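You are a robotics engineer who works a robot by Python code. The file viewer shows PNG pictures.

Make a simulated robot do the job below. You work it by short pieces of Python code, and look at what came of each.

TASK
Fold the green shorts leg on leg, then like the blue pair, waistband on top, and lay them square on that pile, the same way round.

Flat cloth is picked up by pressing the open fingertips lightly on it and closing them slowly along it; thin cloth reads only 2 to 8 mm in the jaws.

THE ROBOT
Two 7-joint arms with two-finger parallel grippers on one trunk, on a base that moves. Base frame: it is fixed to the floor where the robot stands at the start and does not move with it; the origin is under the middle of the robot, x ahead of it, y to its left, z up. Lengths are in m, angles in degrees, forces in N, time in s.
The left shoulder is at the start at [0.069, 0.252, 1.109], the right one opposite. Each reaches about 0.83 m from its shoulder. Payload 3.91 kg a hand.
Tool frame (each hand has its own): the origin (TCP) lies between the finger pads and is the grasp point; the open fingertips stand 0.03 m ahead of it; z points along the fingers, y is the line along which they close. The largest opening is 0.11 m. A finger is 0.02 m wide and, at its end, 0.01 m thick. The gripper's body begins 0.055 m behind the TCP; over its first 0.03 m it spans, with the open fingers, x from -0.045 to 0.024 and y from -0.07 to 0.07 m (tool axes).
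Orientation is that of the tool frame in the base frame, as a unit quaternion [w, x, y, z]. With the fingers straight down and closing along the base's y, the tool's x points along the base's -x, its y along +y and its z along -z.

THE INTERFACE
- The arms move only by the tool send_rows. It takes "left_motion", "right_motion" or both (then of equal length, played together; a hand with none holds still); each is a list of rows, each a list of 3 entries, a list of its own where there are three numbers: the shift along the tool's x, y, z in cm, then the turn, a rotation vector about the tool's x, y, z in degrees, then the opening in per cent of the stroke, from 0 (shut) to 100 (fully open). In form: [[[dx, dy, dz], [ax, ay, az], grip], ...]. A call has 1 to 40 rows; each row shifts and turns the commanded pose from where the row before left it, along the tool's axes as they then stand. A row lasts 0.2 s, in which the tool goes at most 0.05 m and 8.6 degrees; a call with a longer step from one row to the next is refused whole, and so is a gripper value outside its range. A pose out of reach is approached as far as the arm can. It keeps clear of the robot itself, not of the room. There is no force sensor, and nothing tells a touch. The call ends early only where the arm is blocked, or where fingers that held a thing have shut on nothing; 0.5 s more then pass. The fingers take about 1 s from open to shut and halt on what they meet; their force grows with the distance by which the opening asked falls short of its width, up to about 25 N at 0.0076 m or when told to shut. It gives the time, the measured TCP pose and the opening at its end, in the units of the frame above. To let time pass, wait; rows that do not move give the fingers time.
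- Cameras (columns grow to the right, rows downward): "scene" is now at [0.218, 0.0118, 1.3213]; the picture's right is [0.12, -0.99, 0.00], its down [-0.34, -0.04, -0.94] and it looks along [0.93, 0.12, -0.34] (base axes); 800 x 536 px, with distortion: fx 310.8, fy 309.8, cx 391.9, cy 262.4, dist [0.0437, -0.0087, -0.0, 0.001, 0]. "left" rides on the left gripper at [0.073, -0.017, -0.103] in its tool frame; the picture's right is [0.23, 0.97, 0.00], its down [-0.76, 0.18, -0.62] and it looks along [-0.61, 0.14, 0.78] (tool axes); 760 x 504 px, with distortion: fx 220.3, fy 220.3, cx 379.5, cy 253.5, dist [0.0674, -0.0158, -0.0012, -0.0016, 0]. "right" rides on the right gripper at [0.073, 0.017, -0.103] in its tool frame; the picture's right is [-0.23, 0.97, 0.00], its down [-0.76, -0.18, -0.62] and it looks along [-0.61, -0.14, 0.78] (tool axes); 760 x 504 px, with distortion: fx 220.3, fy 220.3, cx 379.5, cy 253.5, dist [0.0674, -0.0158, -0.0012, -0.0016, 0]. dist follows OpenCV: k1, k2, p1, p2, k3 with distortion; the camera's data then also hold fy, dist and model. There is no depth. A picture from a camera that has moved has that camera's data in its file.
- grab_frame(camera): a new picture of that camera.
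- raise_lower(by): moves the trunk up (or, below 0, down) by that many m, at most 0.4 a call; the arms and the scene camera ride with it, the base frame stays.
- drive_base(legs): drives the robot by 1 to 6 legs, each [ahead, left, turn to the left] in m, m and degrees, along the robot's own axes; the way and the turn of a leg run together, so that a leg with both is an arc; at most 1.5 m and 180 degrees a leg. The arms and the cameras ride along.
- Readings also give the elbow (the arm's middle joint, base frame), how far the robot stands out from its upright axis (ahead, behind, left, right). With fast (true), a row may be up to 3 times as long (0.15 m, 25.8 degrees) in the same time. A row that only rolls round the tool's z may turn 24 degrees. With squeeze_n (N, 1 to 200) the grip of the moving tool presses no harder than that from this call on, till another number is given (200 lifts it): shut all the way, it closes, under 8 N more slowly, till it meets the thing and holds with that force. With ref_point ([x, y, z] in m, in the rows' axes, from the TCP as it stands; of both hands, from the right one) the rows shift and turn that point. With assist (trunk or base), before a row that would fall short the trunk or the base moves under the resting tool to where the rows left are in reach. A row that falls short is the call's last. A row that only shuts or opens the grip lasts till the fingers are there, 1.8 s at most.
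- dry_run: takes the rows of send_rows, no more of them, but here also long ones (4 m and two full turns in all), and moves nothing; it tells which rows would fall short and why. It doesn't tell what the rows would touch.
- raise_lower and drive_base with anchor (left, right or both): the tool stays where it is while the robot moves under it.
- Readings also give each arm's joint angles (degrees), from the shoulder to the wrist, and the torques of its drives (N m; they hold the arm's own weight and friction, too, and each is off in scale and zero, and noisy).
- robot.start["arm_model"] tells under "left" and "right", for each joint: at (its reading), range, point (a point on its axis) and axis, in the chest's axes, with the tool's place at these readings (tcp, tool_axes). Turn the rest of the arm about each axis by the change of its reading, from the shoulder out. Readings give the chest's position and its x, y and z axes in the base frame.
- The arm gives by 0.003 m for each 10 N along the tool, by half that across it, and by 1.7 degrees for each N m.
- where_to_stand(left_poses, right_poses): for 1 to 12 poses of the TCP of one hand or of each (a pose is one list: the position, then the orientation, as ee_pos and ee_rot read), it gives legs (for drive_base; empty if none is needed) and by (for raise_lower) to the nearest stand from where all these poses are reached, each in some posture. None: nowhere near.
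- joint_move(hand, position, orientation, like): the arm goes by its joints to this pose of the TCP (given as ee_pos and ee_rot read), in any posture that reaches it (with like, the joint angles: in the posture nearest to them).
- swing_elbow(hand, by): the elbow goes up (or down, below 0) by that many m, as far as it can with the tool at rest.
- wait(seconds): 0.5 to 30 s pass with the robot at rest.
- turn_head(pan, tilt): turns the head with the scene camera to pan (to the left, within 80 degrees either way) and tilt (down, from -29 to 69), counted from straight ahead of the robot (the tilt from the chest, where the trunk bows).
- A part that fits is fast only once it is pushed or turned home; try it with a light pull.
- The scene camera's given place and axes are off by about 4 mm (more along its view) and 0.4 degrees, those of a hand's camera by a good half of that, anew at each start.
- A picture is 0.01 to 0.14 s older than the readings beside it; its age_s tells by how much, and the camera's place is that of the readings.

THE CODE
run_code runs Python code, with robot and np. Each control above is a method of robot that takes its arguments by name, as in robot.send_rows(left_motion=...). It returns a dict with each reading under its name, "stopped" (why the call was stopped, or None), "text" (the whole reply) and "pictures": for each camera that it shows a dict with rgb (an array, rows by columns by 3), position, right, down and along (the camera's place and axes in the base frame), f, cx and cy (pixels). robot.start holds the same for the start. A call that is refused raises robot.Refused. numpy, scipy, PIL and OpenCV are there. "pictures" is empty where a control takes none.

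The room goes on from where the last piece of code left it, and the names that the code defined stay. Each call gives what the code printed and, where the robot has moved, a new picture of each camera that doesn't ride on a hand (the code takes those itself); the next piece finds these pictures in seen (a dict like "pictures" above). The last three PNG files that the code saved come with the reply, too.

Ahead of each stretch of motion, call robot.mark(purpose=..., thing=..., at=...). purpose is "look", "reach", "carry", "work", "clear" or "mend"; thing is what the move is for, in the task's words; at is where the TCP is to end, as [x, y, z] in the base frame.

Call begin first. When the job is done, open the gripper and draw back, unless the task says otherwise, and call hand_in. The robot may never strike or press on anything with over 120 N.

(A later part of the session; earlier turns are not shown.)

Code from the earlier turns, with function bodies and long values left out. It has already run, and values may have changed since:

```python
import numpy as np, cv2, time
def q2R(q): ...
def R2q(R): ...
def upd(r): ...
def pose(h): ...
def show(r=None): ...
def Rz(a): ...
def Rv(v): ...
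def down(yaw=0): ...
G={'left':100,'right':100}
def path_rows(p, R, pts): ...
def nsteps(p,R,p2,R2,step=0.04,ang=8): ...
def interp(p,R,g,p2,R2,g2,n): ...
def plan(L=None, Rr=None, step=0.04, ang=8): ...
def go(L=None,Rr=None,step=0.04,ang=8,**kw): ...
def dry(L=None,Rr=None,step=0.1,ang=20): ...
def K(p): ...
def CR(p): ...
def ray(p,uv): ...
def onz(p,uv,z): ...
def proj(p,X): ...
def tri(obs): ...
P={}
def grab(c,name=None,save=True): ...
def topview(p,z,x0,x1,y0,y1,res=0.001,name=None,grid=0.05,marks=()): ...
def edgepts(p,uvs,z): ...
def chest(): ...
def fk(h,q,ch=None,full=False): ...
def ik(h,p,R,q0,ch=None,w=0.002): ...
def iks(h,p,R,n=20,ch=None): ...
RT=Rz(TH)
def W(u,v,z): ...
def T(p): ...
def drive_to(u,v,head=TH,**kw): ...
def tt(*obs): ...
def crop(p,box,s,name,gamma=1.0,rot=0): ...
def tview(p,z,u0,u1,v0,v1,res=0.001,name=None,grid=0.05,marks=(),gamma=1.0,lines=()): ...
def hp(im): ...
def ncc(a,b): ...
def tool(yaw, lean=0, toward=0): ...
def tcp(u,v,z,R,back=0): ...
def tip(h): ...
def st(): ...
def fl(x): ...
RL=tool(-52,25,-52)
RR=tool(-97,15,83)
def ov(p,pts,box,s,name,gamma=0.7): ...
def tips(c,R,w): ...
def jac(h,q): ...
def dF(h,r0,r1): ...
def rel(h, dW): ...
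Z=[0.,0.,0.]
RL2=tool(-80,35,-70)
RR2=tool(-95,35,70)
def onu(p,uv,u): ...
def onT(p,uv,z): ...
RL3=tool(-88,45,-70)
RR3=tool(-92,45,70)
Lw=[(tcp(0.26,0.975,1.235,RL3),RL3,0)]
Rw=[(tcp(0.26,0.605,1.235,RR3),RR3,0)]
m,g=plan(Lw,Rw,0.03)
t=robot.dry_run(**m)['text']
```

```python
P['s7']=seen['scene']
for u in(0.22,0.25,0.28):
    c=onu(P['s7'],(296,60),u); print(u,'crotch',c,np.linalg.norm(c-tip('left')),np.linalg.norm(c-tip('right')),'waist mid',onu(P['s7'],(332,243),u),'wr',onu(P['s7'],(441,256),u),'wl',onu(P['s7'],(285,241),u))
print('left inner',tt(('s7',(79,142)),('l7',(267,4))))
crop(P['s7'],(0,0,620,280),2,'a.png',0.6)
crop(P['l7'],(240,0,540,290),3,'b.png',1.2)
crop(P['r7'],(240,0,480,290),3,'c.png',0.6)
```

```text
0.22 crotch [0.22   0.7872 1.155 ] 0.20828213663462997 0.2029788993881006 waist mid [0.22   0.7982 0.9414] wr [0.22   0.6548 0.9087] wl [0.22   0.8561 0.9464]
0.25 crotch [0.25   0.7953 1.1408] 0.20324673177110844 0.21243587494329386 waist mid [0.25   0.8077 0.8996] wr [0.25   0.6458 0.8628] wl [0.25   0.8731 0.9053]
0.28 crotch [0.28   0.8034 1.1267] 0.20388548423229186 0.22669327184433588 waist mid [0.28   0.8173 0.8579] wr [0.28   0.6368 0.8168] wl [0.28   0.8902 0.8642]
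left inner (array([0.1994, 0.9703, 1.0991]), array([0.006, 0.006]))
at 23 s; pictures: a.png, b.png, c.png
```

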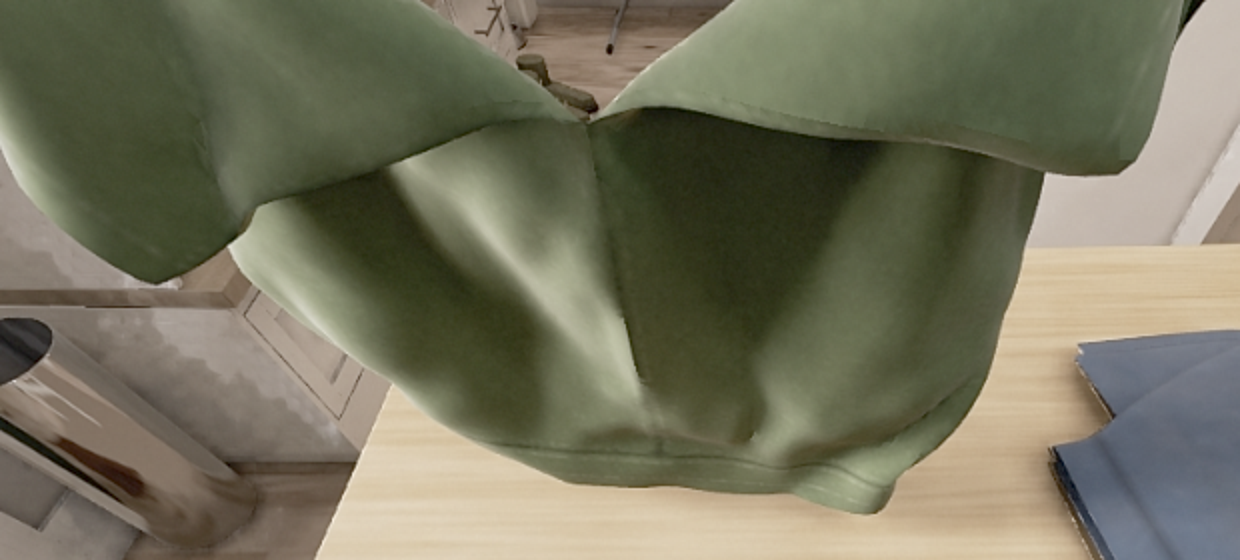

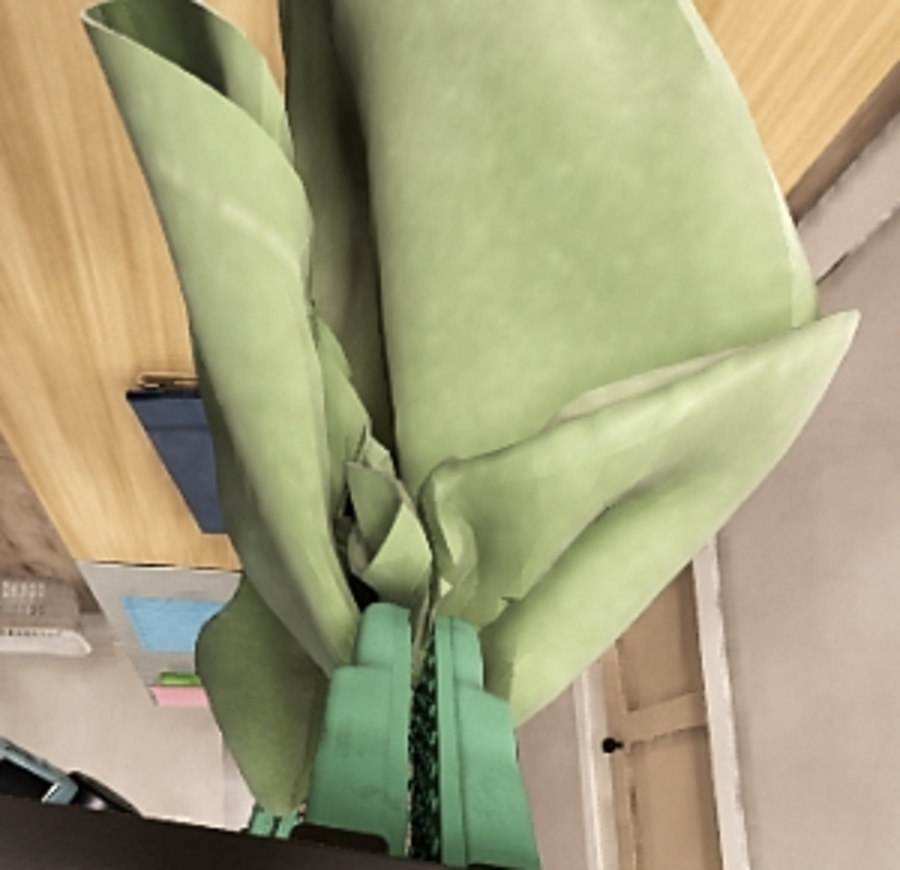

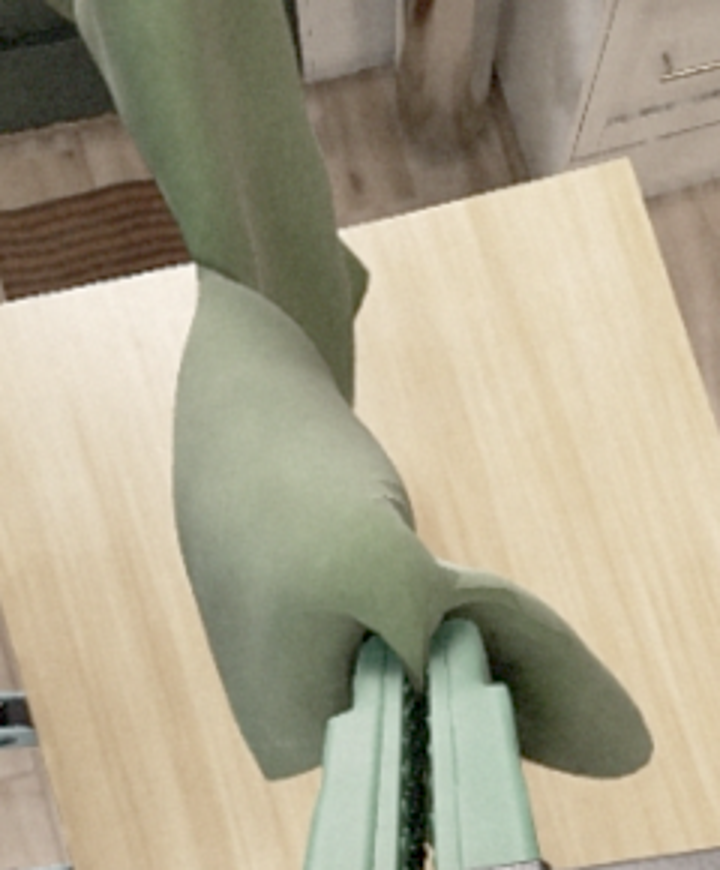

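```python
RLa=tool(-88,50,-45); RRa=tool(-92,50,45)
RLb=tool(-88,35,-75); RRb=tool(-92,35,75)
Lw=[(tcp(0.47,0.985,1.215,RLa),RLa,0),(tcp(0.42,0.985,1.16,RLa),RLa,0),(tcp(0.22,0.985,0.97,RLb),RLb,0),(tcp(0.13,0.985,0.875,RLb),RLb,0)]
Rw=[(tcp(0.47,0.615,1.215,RRa),RRa,0),(tcp(0.42,0.615,1.16,RRa),RRa,0),(tcp(0.22,0.615,0.97,RRb),RRb,0),(tcp(0.13,0.615,0.875,RRb),RRb,0)]
m,g=plan(Lw,Rw,0.03); t=robot.dry_run(**m)['text']; print(t)
if 'every row' in t:
    robot.mark(purpose='work',thing='green shorts',at=fl(Rw[-1][0]))
    go(Lw,Rw,0.03); st(); grab('left','l8');grab('right','r8')
```

```text
right hand would fall short: row 24 (row 24: joint 4 at its end (1 is at the shoulder); short by 0.023 m and 0.0 degrees; the last pose is in reach with the trunk moved by 0.05 m; with assist the robot looks for a place from which the rows are in reach)
at 26 s; pictures: scene
```

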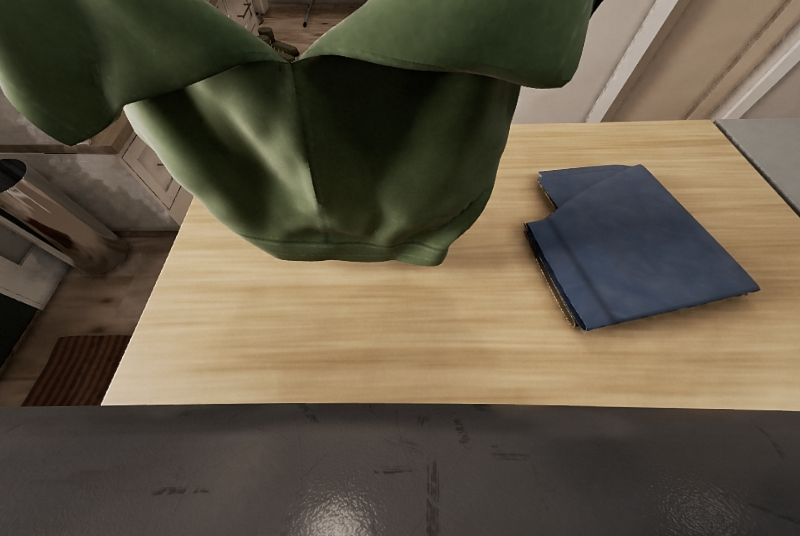

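```python
RLb=tool(-88,35,-105); RRb=tool(-92,35,110)
Lw=[(tcp(0.47,0.985,1.215,RLa),RLa,0),(tcp(0.42,0.985,1.16,RLa),RLa,0),(tcp(0.13,0.985,0.875,RLb),RLb,0)]
Rw=[(tcp(0.47,0.615,1.215,RRa),RRa,0),(tcp(0.42,0.615,1.16,RRa),RRa,0),(tcp(0.13,0.615,0.875,RRb),RRb,0)]
m,g=plan(Lw,Rw,0.027); t=robot.dry_run(**m)['text']; print(t)
if 'every row' in t:
    robot.mark(purpose='work',thing='green shorts',at=fl(Rw[-1][0]))
    go(Lw,Rw,0.027); st(); grab('left','l8');grab('right','r8')
```

```text
every row is in reach
t 33.4 stopped None
left tip [0.1294 0.9844 0.8751] w 0.0033 q [-43.2, 96.5, 60.5, 129.4, 117.1, -63.9, -52.2] tau [10.19, 5.06, 6.99, 0.64, 0.43, 0.06, 0.03] elbow [-0.0664  1.3046  1.1141]
right tip [0.1306 0.6143 0.8744] w 0.0039 q [123.5, 55.9, -106.0, 131.6, -72.3, 51.7, -23.0] tau [14.0, 0.63, 7.93, 1.68, 0.5, -0.4, -0.02] elbow [0.0682 0.2118 1.1161]
at 34 s; pictures: scene, l8.png, r8.png
```

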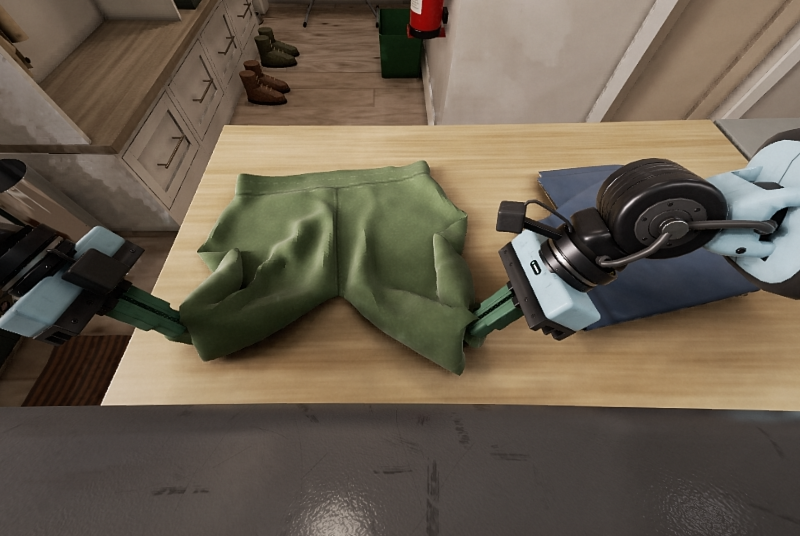

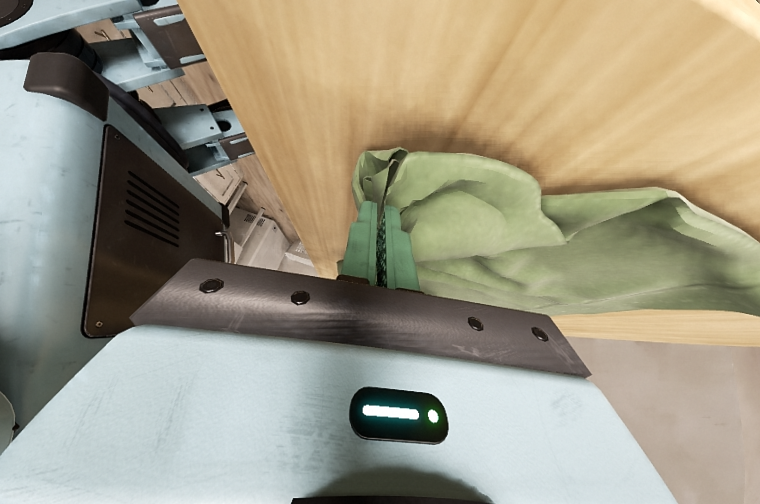

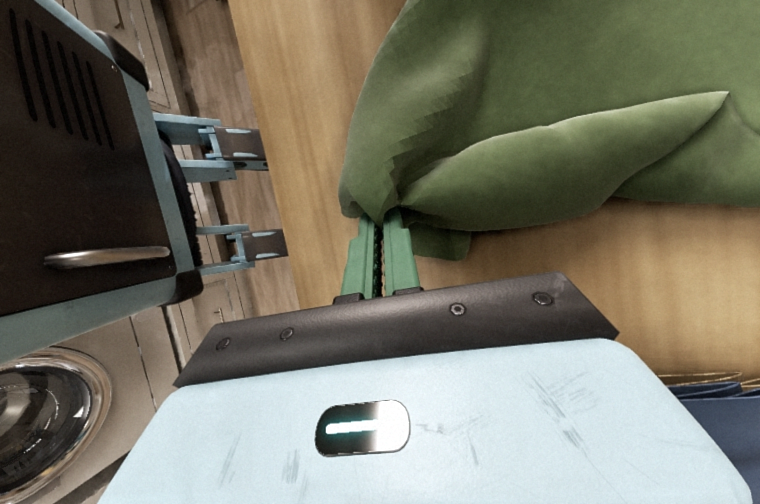

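```python
P['s8']=seen['scene']; ZT=0.823
robot.mark(purpose='clear',thing='green shorts',at=fl(tcp(0.13,0.56,0.93,RRb)))
go([(tcp(0.12,0.99,0.85,RLb),RLb,0),(tcp(0.12,0.99,0.85,RLb),RLb,35)],[(tcp(0.12,0.61,0.85,RRb),RRb,0),(tcp(0.12,0.61,0.85,RRb),RRb,35)],0.025)
RLc=tool(-70,30,-70); RRc=tool(-92,30,70)
go([(tcp(0.12,0.99,0.85,RLb,0.05),RLb,45),(tcp(0.25,1.10,0.98,RLc),RLc,50)],[(tcp(0.12,0.61,0.85,RRb,0.05),RRb,45),(tcp(0.25,0.50,0.98,RRc),RRc,50)],0.04)
st()
p=grab('scene','s9',False)
tview(p,0.828,0,0.7,0.4,1.15,0.0008,'top.png',gamma=0.75);
grab('left','l9');grab('right','r9')
```

```text
t 37.0 stopped None
left tip [0.2503 1.1002 0.981 ] w 0.0561 q [-29.6, 95.3, 67.4, 109.5, 116.8, -75.8, -46.0] tau [13.2, 7.95, 8.46, -0.56, 0.25, 0.36, 0.06] elbow [-0.0762  1.306   1.1301]
right tip [0.2495 0.4997 0.9806] w 0.0558 q [136.4, 68.8, -98.7, 121.7, -71.1, 64.6, -38.2] tau [12.58, -1.37, 9.13, 0.25, 0.21, -0.54, 0.01] elbow [-0.0007  0.1728  1.1489]
at 37 s; pictures: scene, top.png, l9.png, r9.png
```

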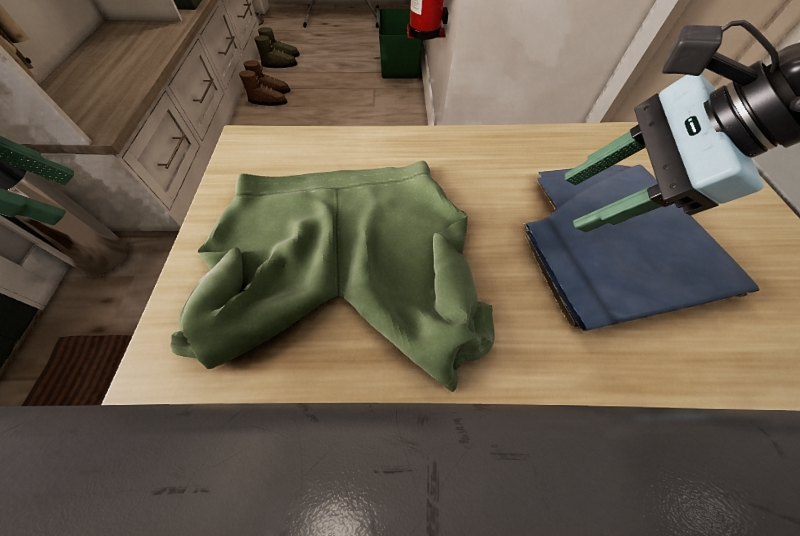

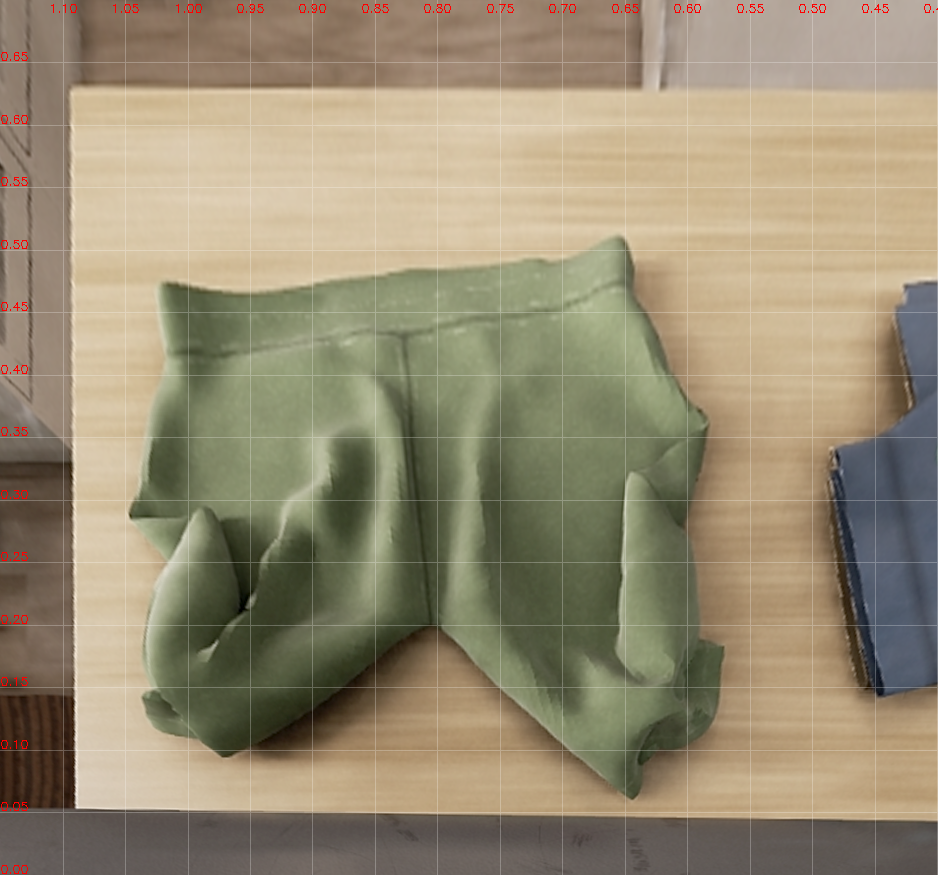

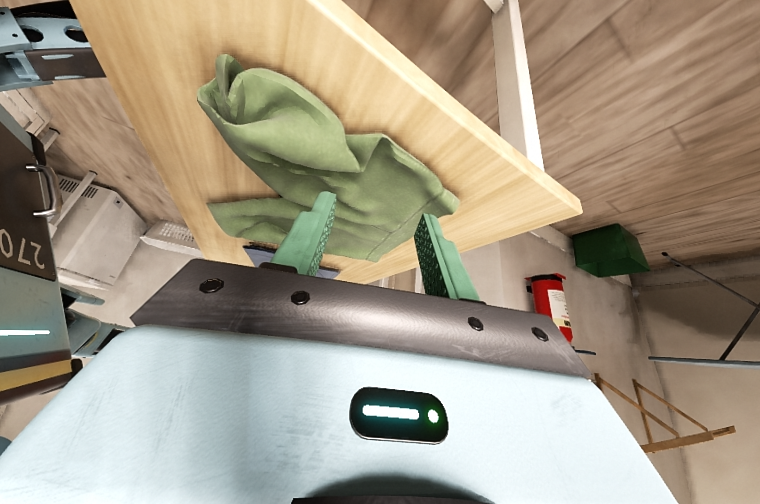

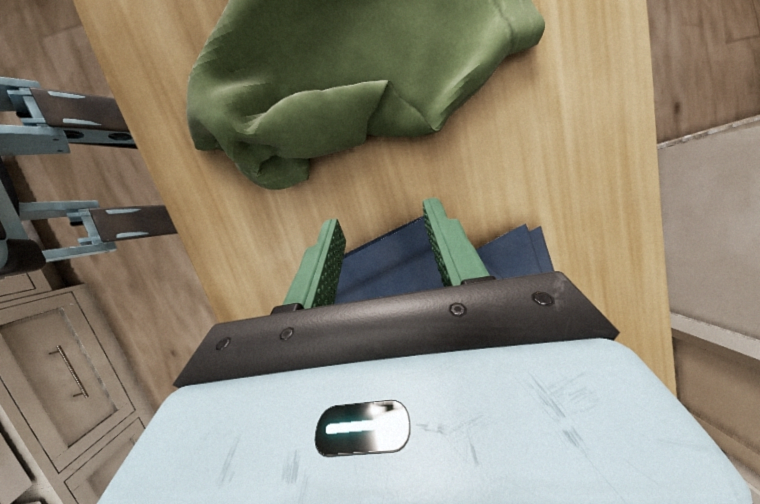

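```python
crop(P['l9'],(380,140,480,240),6,'a.png',1.0); crop(P['r9'],(470,0,570,100),6,'b.png',0.7)
print('L top',tt(('s9',(240,174)),('l9',(456,212))),'L low',tt(('s9',(235,195)),('l9',(443,187))))
print('R top',tt(('s9',(424,161)),('r9',(544,24))),'R low',tt(('s9',(430,174)),('r9',(510,56))))
RL=tool(-42,32,-42); RR=tool(50,32,50)
RR2_=tool(-130,32,50)
for R_ in (RR,RR2_):
    m,g=plan([(tcp(0.437,0.99,ZT,RL,0.08),RL,50),(tcp(0.437,0.99,ZT,RL),RL,50)],[(tcp(0.465,0.68,ZT,R_,0.08),R_,50),(tcp(0.465,0.68,ZT,R_),R_,50)]); print(len(m['left_motion']),robot.dry_run(**m)['text'])
```

```text
L top (array([0.4424, 1.0049, 0.8497]), array([0.0041, 0.0041])) L low (array([0.4047, 1.0141, 0.8284]), array([0.0075, 0.0075]))
R top (array([0.4943, 0.6544, 0.8407]), array([0.0002, 0.0002])) R low (array([0.4646, 0.6418, 0.8288]), array([0.0036, 0.0036]))
21 right hand would fall short: row 20, 21 (row 20: joint 7 at its end (1 is at the shoulder); short by 0.024 m and 0.0 degrees; another posture of the arm reaches the last pose; with assist the robot looks for a place from which the rows are in reach)
9 every row is in reach
at 37 s; pictures: scene, a.png, b.png
```

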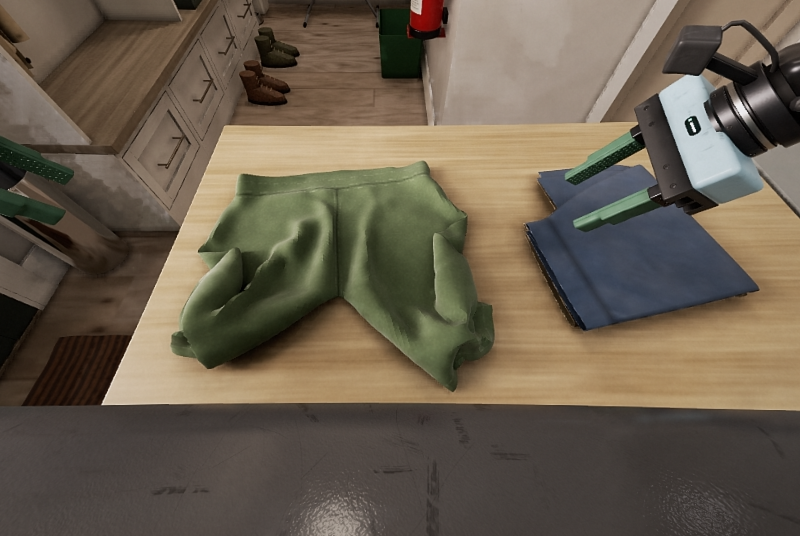

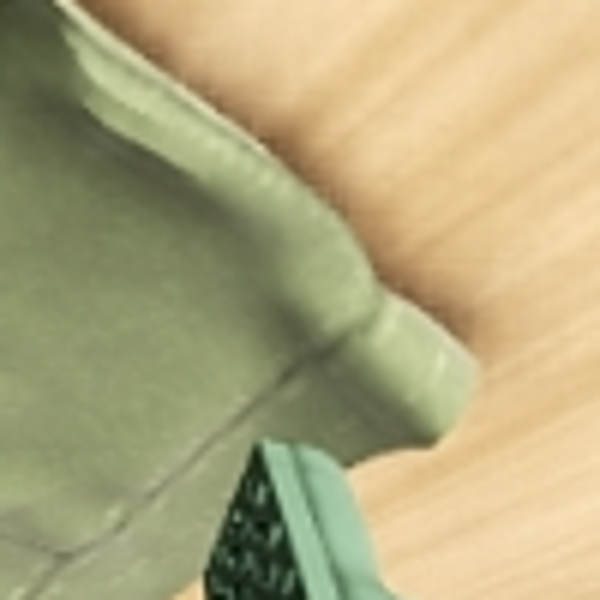

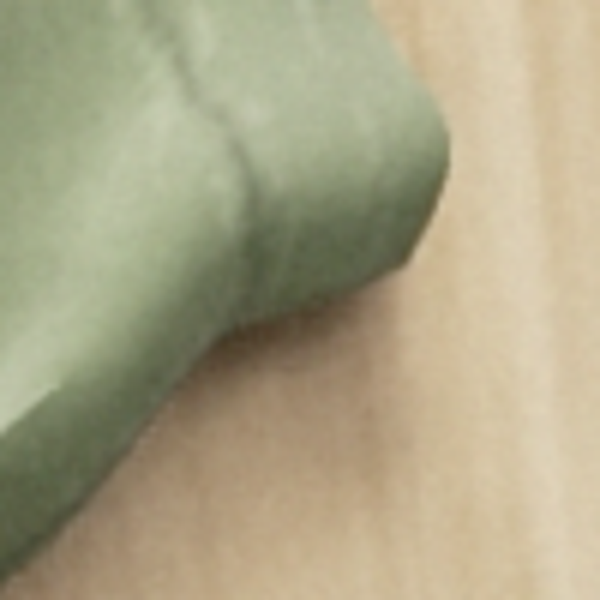

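```python
RR=RR2_
gL=(0.422,0.986); gR=(0.463,0.677)
robot.mark(purpose='reach',thing='green shorts waistband',at=fl(tcp(*gR,ZT,RR)))
go([(tcp(*gL,ZT,RL,0.08),RL,50)],[(tcp(*gR,ZT,RR,0.08),RR,50)]); st()
grab('left','l10',False);grab('right','r10',False)
ov(P['l10'],tips(W(*gL,ZT+0.004),RL,0.055),(230,60,530,280),3.5,'a.png',1.0)
ov(P['r10'],tips(W(*gR,ZT+0.004),RR,0.055),(230,60,530,280),3.5,'b.png')
```

```text
t 39.0 stopped None
left tip [0.3897 1.0144 0.8903] w 0.0561 q [-43.6, 119.4, 61.8, 101.0, 98.5, -43.8, -5.2] tau [20.68, 4.42, 8.25, -1.03, -0.11, 0.47, 0.15] elbow [0.05   1.2531 1.1499]
right tip [0.4353 0.6449 0.8911] w 0.0558 q [125.6, 30.1, -105.1, 86.1, -86.2, 47.0, 5.6] tau [21.86, 1.24, 9.32, 0.29, -0.03, -0.73, -0.01] elbow [0.16   0.3287 1.1351]
at 39 s; pictures: scene, a.png, b.png
```

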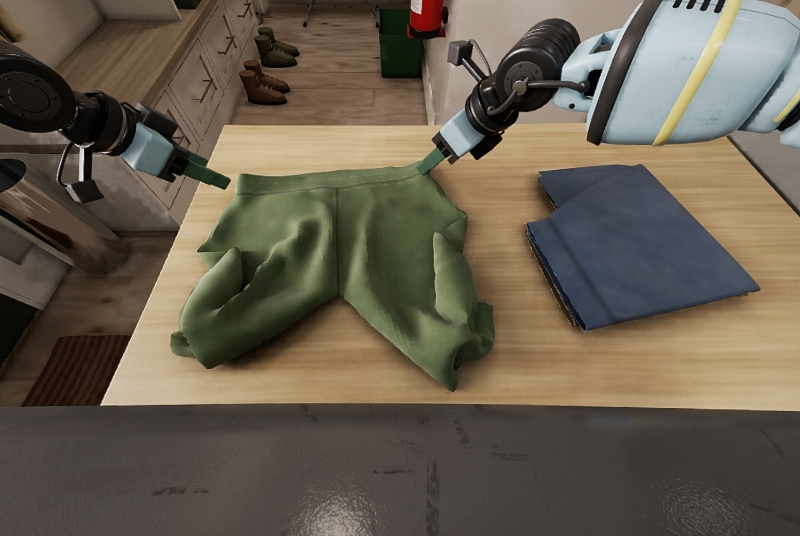

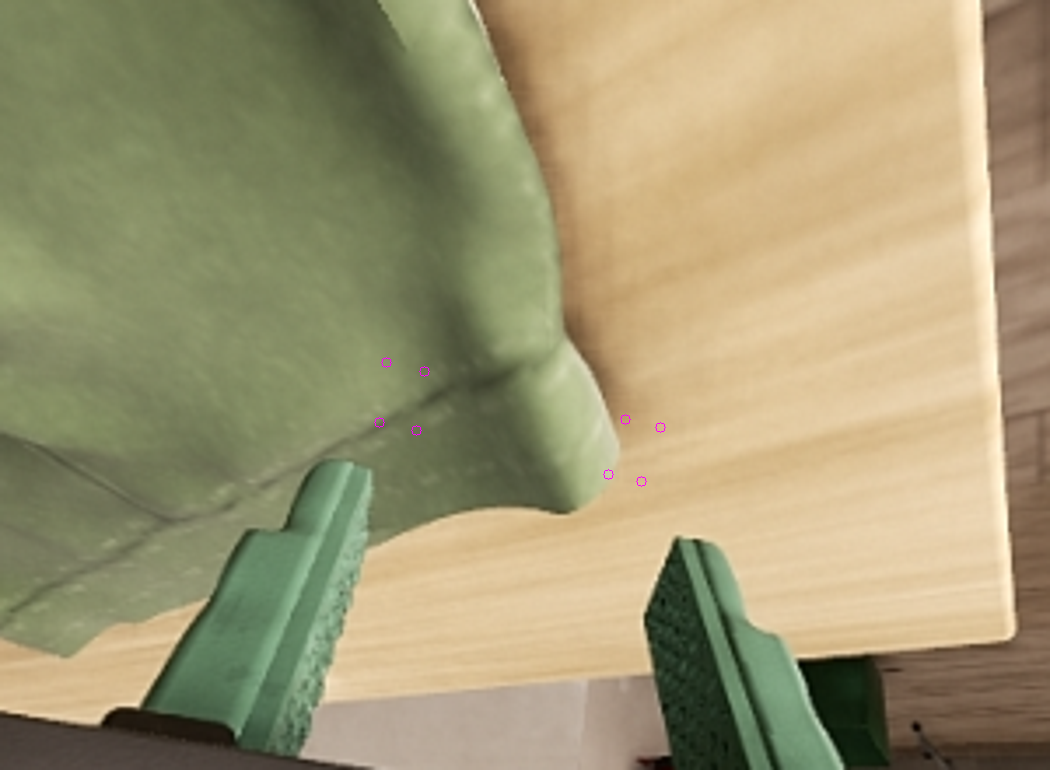

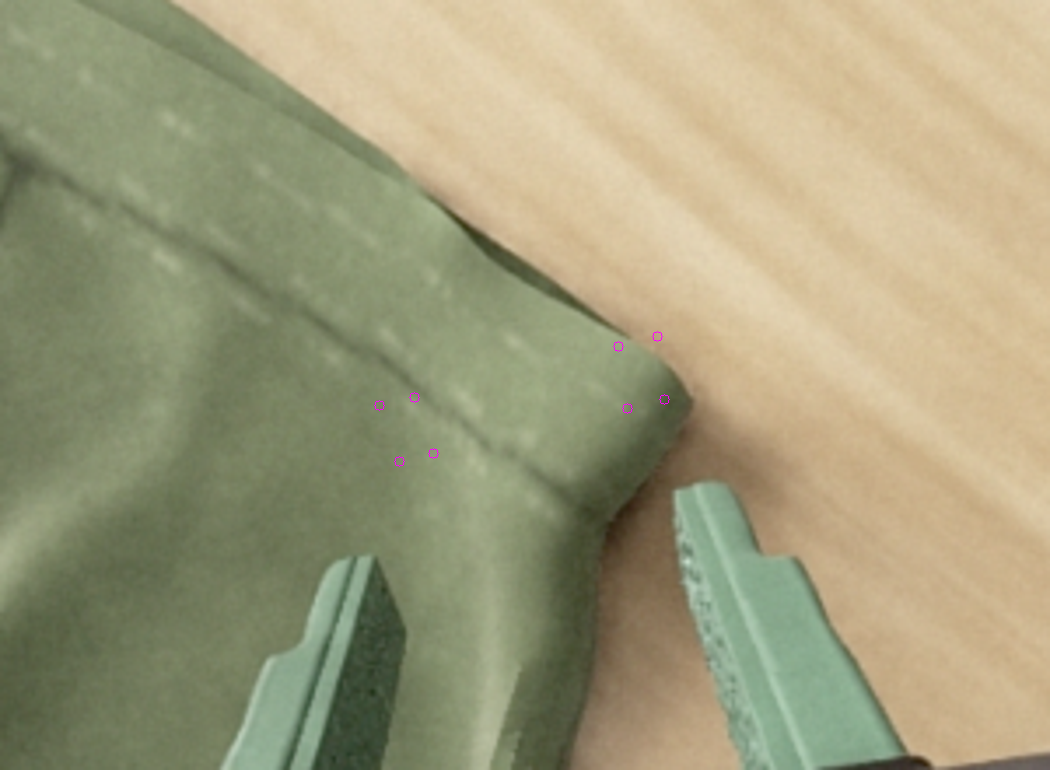

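```python
gL=(0.424,0.989); gR=(0.473,0.667)
r0=go([(tcp(*gL,ZT,RL,0.04),RL,53),(tcp(*gL,0.838,RL),RL,53)],[(tcp(*gR,ZT,RR,0.04),RR,53),(tcp(*gR,0.838,RR),RR,53)],step=0.03)
r1=go([(tcp(*gL,0.826,RL),RL,53)],[(tcp(*gR,0.827,RR),RR,53)],step=0.007); st()
for h in('left','right'): print(h,dF(h,r0,r1))
grab('left','l11');grab('right','r11')
```

```text
t 41.7 stopped None
left tip [0.4236 0.9893 0.8265] w 0.0591 q [-53.2, 128.2, 62.3, 91.5, 97.7, -36.5, -5.9] tau [23.02, 1.93, 8.22, -1.24, 0.02, 0.4, 0.1] elbow [0.0946 1.2208 1.125 ]
right tip [0.4734 0.6673 0.8319] w 0.0585 q [117.6, 21.9, -104.2, 71.5, -85.8, 43.2, -1.5] tau [18.74, 0.58, 6.52, 0.68, 0.04, 0.1, -0.2] elbow [0.1789 0.3723 1.092 ]
left [ 1.5982 -1.067  -0.0225]
right [ 0.359  -0.6037  6.6387]
at 42 s; pictures: scene, l11.png, r11.png
```

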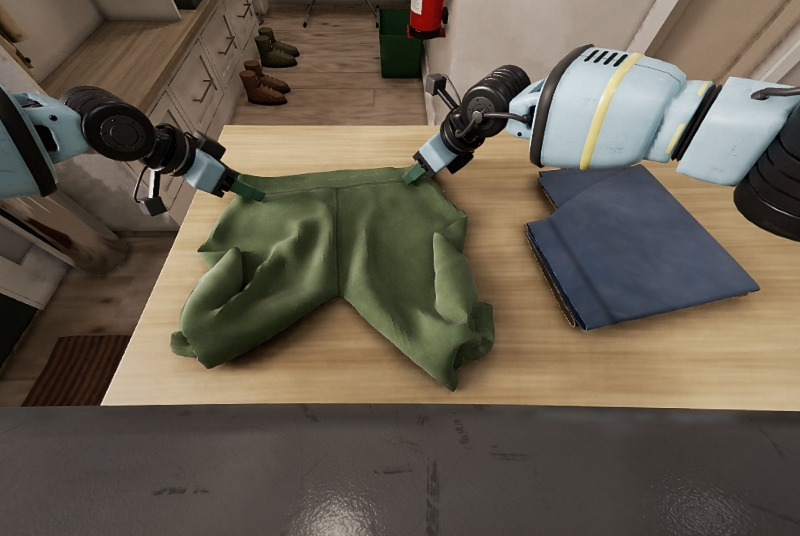

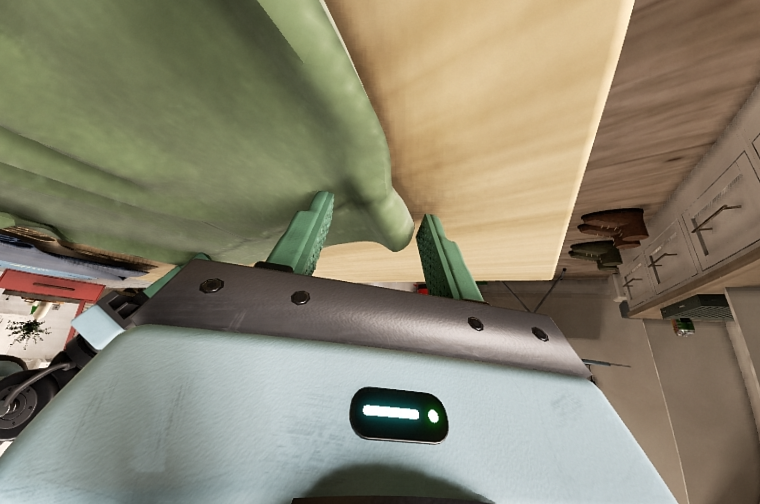

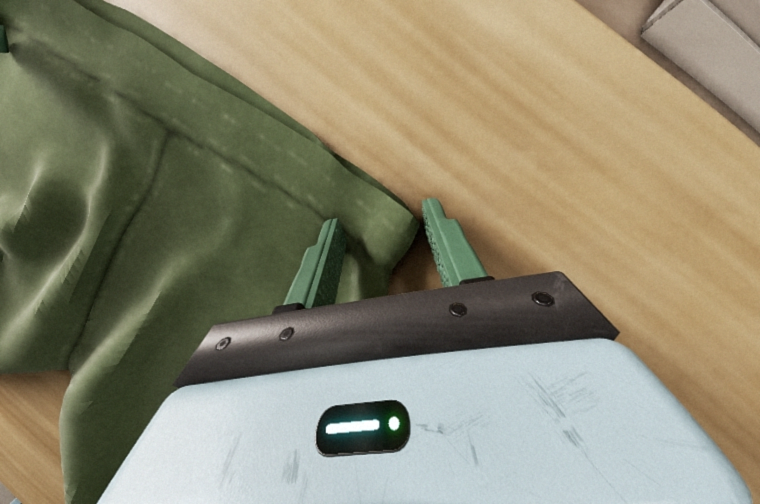

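```python
gs=[46,38,30,23,16,8,0]
L=[[rel('left',[0,0,-0.003]),Z,53]]+[[Z,Z,g] for g in gs]; Rr=[[Z,Z,53]]+[[Z,Z,g] for g in gs]
r2=upd(robot.send_rows(left_motion=L,right_motion=Rr)); G.update(left=0,right=0); st()
for h in('left','right'): print(h,dF(h,r0,r2))
grab('left','l12');grab('right','r12')
```

```text
t 49.4 stopped None
left tip [0.4233 0.987  0.8253] w 0.0087 q [-52.7, 128.7, 60.9, 91.1, 99.6, -35.3, -7.1] tau [21.11, 0.15, 6.49, -3.37, -0.5, -0.05, 0.05] elbow [0.096  1.2184 1.127 ]
right tip [0.4717 0.6694 0.832 ] w 0.0087 q [117.5, 21.6, -104.1, 71.3, -85.5, 43.5, -1.7] tau [19.35, 3.77, 6.26, -1.15, -0.49, 0.31, -0.15] elbow [0.1794 0.3746 1.0919]
left [-1.9732 -4.5768  4.7927]
right [-1.0875  3.9608  5.9116]
at 49 s; pictures: scene, l12.png, r12.png
```

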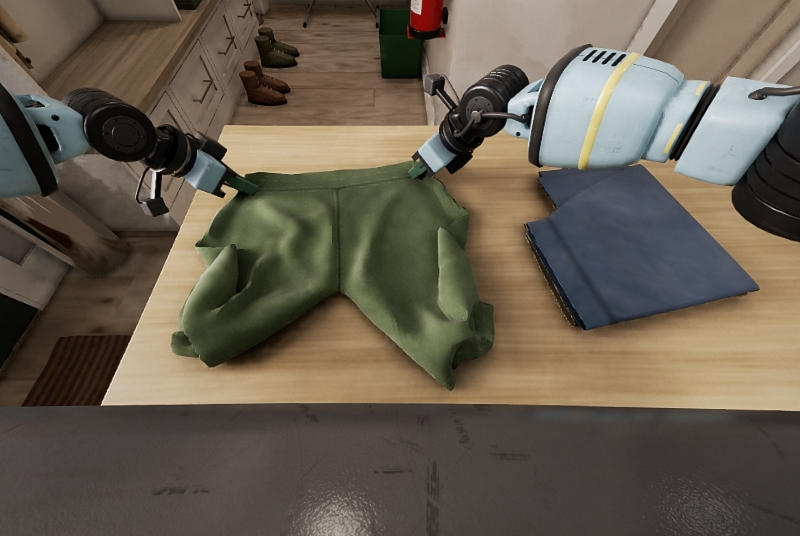

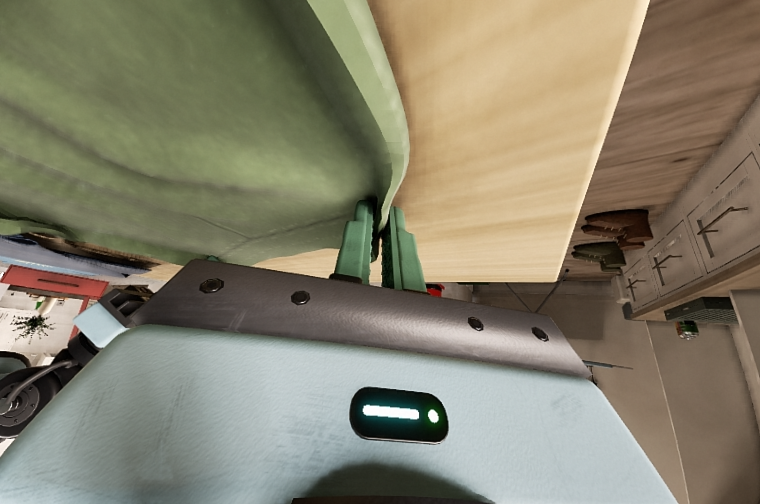

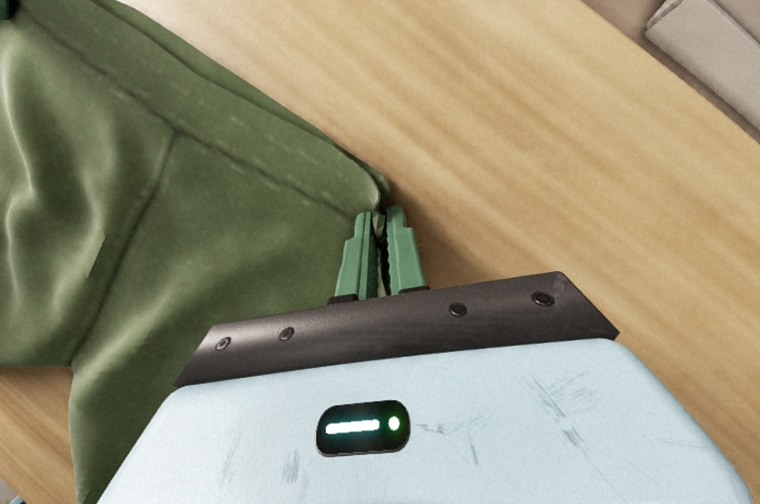

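```python
def pitch(R,a): return Rv(RT@np.array([0,-a,0.]))@R
def yawT(R,a): return Rz(a)@R
RLh=pitch(yawT(RL,-6),35); RRh=pitch(yawT(RR,-6),35)
print(RT.T@RLh[:,2],RT.T@RRh[:,2])
RLm=pitch(yawT(RL,-3),15); RRm=pitch(yawT(RR,-3),15)
Lw=[(tcp(0.39,0.975,0.96,RLm),RLm,0),(tcp(0.32,0.955,1.40,RLh),RLh,0)]
Rw=[(tcp(0.415,0.658,0.96,RRm),RRm,0),(tcp(0.32,0.635,1.40,RRh),RRh,0)]
m,g=plan(Lw,Rw,0.035); t=robot.dry_run(**m)['text']; print(t)
if 'every row' in t:
    robot.mark(purpose='work',thing='green shorts',at=fl(Rw[-1][0]))
    go(Lw,Rw,0.035); st(); grab('left','l13');grab('right','r13')
```

```text
[ 0.7769 -0.3938 -0.4913] [ 0.7987  0.3681 -0.476 ]
every row is in reach
t 54.1 stopped None
left tip [0.3197 0.9508 1.3975] w 0.0033 q [-1.5, 129.5, 83.1, 91.4, 108.4, -70.1, -6.5] tau [15.1, 7.5, 6.19, -4.69, -0.49, 0.68, 0.08] elbow [-0.0099  1.2138  1.3091]
right tip [0.3212 0.6353 1.3962] w 0.0045 q [156.6, 30.3, -65.6, 90.9, -96.2, 84.8, 15.5] tau [15.62, 0.99, 7.42, -2.18, -0.63, -0.66, -0.09] elbow [0.0897 0.3271 1.301 ]
at 55 s; pictures: scene, l13.png, r13.png
```

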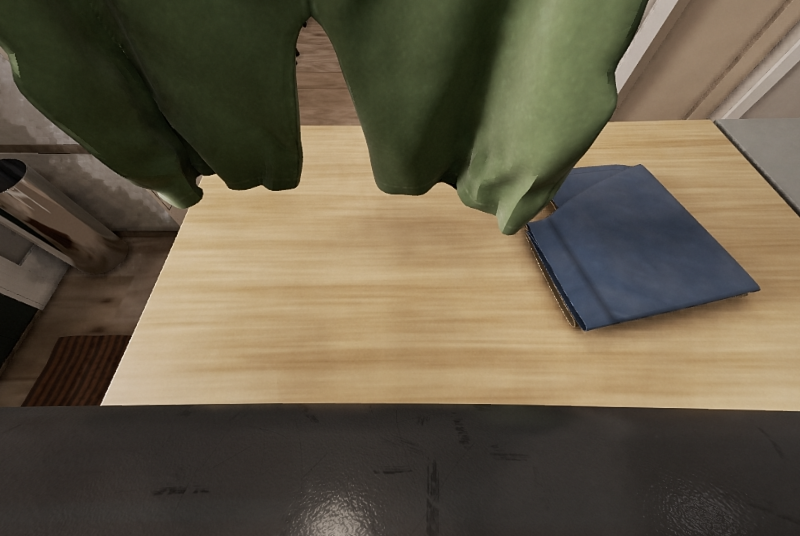

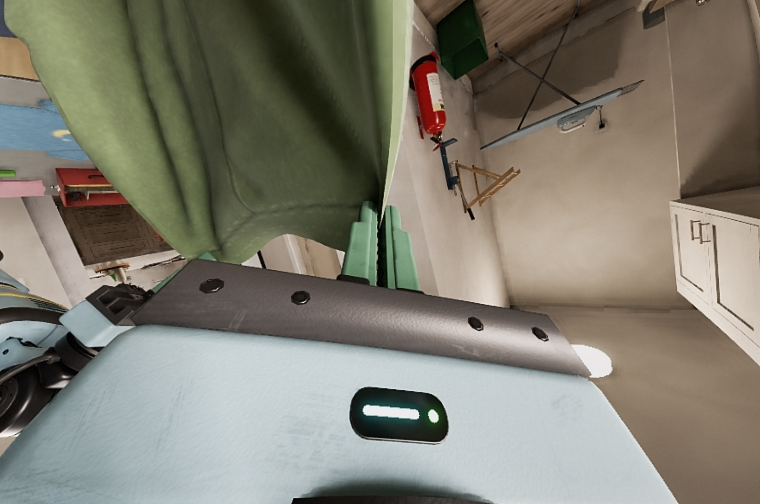

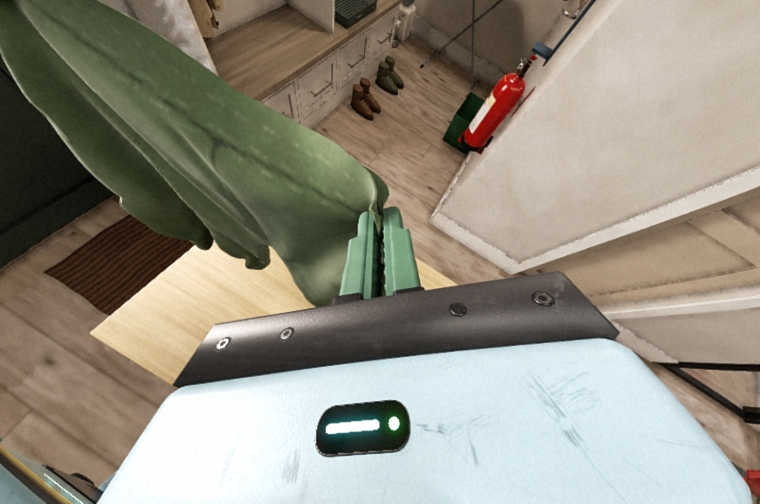

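```python
P['s13']=seen['scene']
for u in(0.28,0.32):
    print(u,[onu(P['s13'],uv,u) for uv in [(311,17),(400,193),(285,189),(515,232),(185,207)]])
print('left hem',tt(('s13',(185,207)),('r13',(203,248))),tt(('s13',(285,189)),('r13',(260,268))))
print('handle low',tt(('r7',(186,309)),('r8',(166,253))))
print('torso bottom corner',tt(('r7',(178,340)),('r8',(190,300))))
print('hip',tt(('r7',(183,240)),('r8',(215,140))))
crop(P['r7'],(0,100,300,400),3,'a.png');crop(P['r8'],(0,0,330,350),3,'b.png')
```

```text
0.28 [array([0.28  , 0.7838, 1.1566]), array([0.28  , 0.7106, 0.9682]), array([0.28  , 0.8573, 0.9763]), array([0.28  , 0.5326, 0.8822]), array([0.28  , 1.    , 0.9431])]
0.32 [array([0.32  , 0.7919, 1.1419]), array([0.32  , 0.7088, 0.9277]), array([0.32  , 0.8756, 0.9369]), array([0.32  , 0.5064, 0.8299]), array([0.32  , 1.0378, 0.8991])]
left hem (array([0.2659, 0.9836, 0.9577]), array([0.003, 0.003])) (array([0.2971, 0.8589, 0.9574]), array([0.0065, 0.0065]))
handle low (array([-0.1578,  0.618 ,  0.8406]), array([0.0026, 0.0026]))
torso bottom corner (array([-0.2188,  0.5515,  0.7963]), array([0.003, 0.003]))
hip (array([-0.2535,  0.8347,  0.6649]), array([0.0011, 0.0011]))
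at 55 s; pictures: a.png, b.png
```

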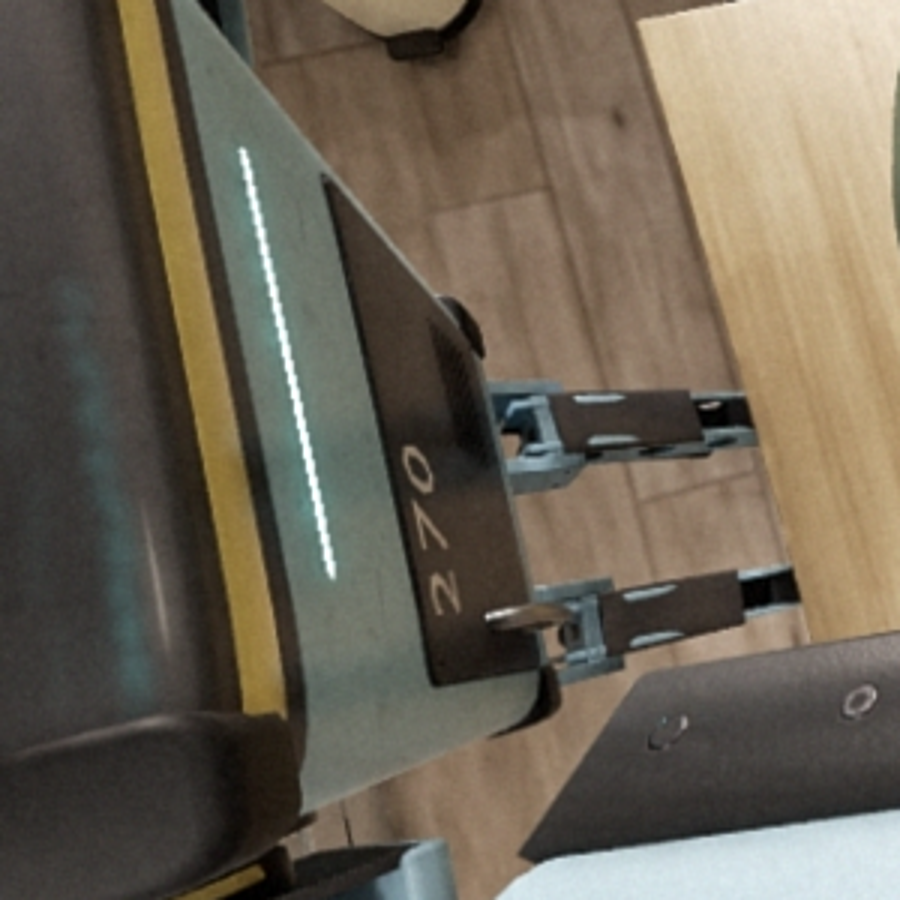

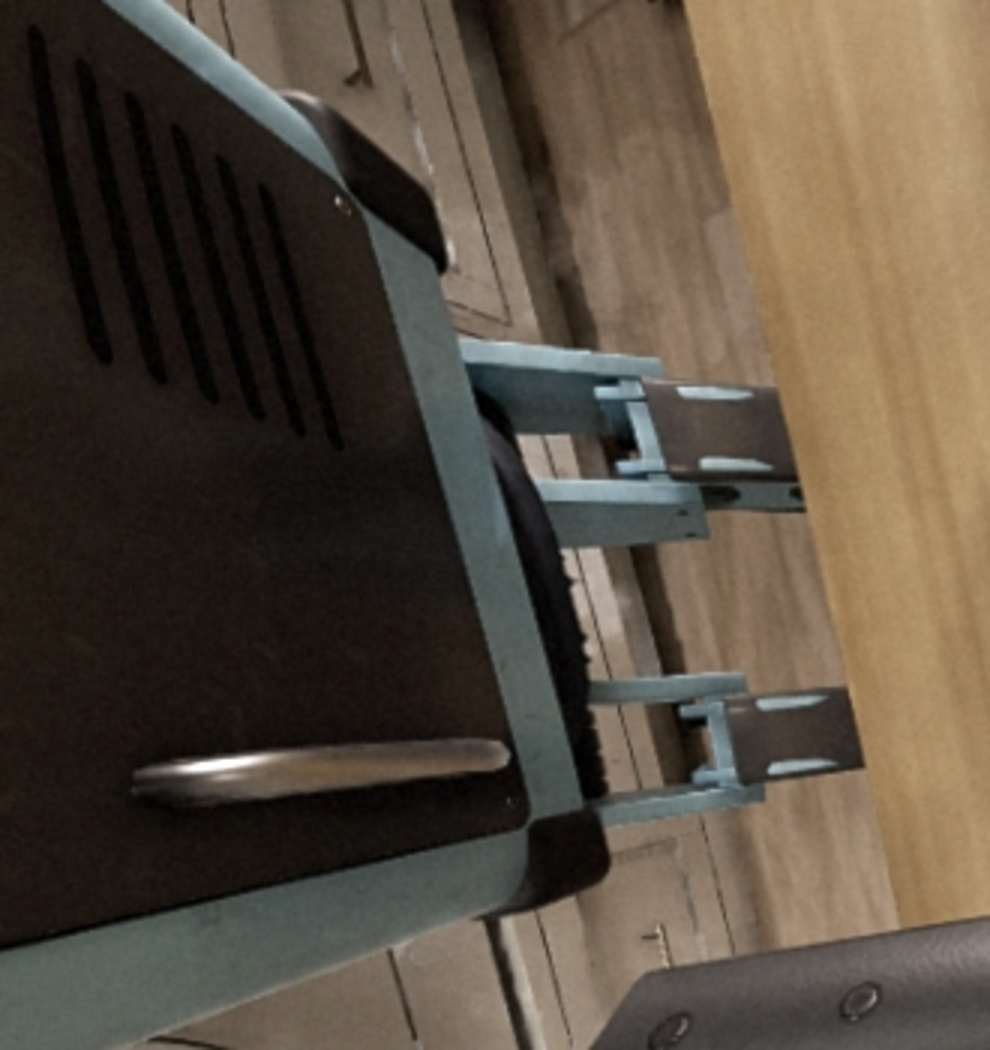

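```python
robot.mark(purpose='work',thing='green shorts',at=fl(W(-0.05,0.63,1.06)))
drive_to(-0.46,0.785); st()
RLm=pitch(yawT(RL,-6),10); RRm=pitch(yawT(RR,-6),10)
Lw=[(tcp(-0.05,0.953,1.33,RLh),RLh,0),(tcp(-0.05,0.953,1.03,RLm),RLm,0)]
Rw=[(tcp(-0.05,0.635,1.33,RRh),RRh,0),(tcp(-0.05,0.635,1.03,RRm),RRm,0)]
m,g=plan(Lw,Rw,0.035); t=robot.dry_run(**m)['text']; print(t)
if 'every row' in t:
    go(Lw,Rw,0.035); st(); grab('left','l14');grab('right','r14')
```

```text
t: 56.9
left_ee_pos: [0.3514, 0.5262, 1.413]
left_ee_rot: [0.5, 0.311, 0.805, 0.079]
left_gripper_width: 0.0033
left_joint angles: [-1.4, 129.5, 83.1, 91.4, 108.4, -70.1, -6.5]
left_joint torques: [14.59, 7.06, 5.7, -5.47, -0.59, 0.77, 0.12]
left_elbow: [-0.006, 0.696, 1.3091]
right_ee_pos: [0.4345, 0.1988, 1.4111]
right_ee_rot: [-0.05, 0.722, 0.467, 0.508]
right_gripper_width: 0.0045
right_joint angles: [156.6, 30.3, -65.6, 90.9, -96.2, 84.8, 15.5]
right_joint torques: [15.16, 0.55, 6.94, -2.14, -0.74, -0.71, -0.08]
right_elbow: [0.3069, -0.1399, 1.3021]
trunk travel left (down, up): [-0.373, 0.141]
robot x, y, heading: [-0.0793, 0.1758, 13.6]
stands out: [0.54, 0.3, 0.56, 0.47]
chest position: [-0.0279, 0.1876, 1.1182]
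chest axes: [[0.8497, 0.2035, -0.4864], [-0.2329, 0.9725, -0.0001], [0.473, 0.1134, 0.8737]]
head pan, tilt: [0.0, 58.0]
t 56.9 stopped None
left tip [0.0625 1.0141 1.3984] w 0.0033 q [-1.4, 129.5, 83.1, 91.4, 108.4, -70.1, -6.5] tau [14.59, 7.06, 5.7, -5.47, -0.59, 0.77, 0.12] elbow [-0.269   1.274   1.3091]
right tip [0.0671 0.6988 1.3967] w 0.0045 q [156.6, 30.3, -65.6, 90.9, -96.2, 84.8, 15.5] tau [15.16, 0.55, 6.94, -2.14, -0.74, -0.71, -0.08] elbow [-0.1599  0.3882  1.3021]
left hand would fall short: row 5 (row 5: the arm would meet the robot's body; short by 0.019 m and 0.0 degrees; the last pose is in reach with the trunk moved by -0.05 m; with assist the robot looks for a place from which the rows are in reach)
right hand would fall short: row 3, 4, 5, 6, 7, 8, 9, 10, 11, 12, 13, 14 (row 3: the arm would meet the robot's body; short by 0.021 m and 0.0 degrees; the last pose is in reach with the trunk moved by -0.05 m; with assist the robot looks for a place from which the rows are in reach)
at 57 s; pictures: scene
```

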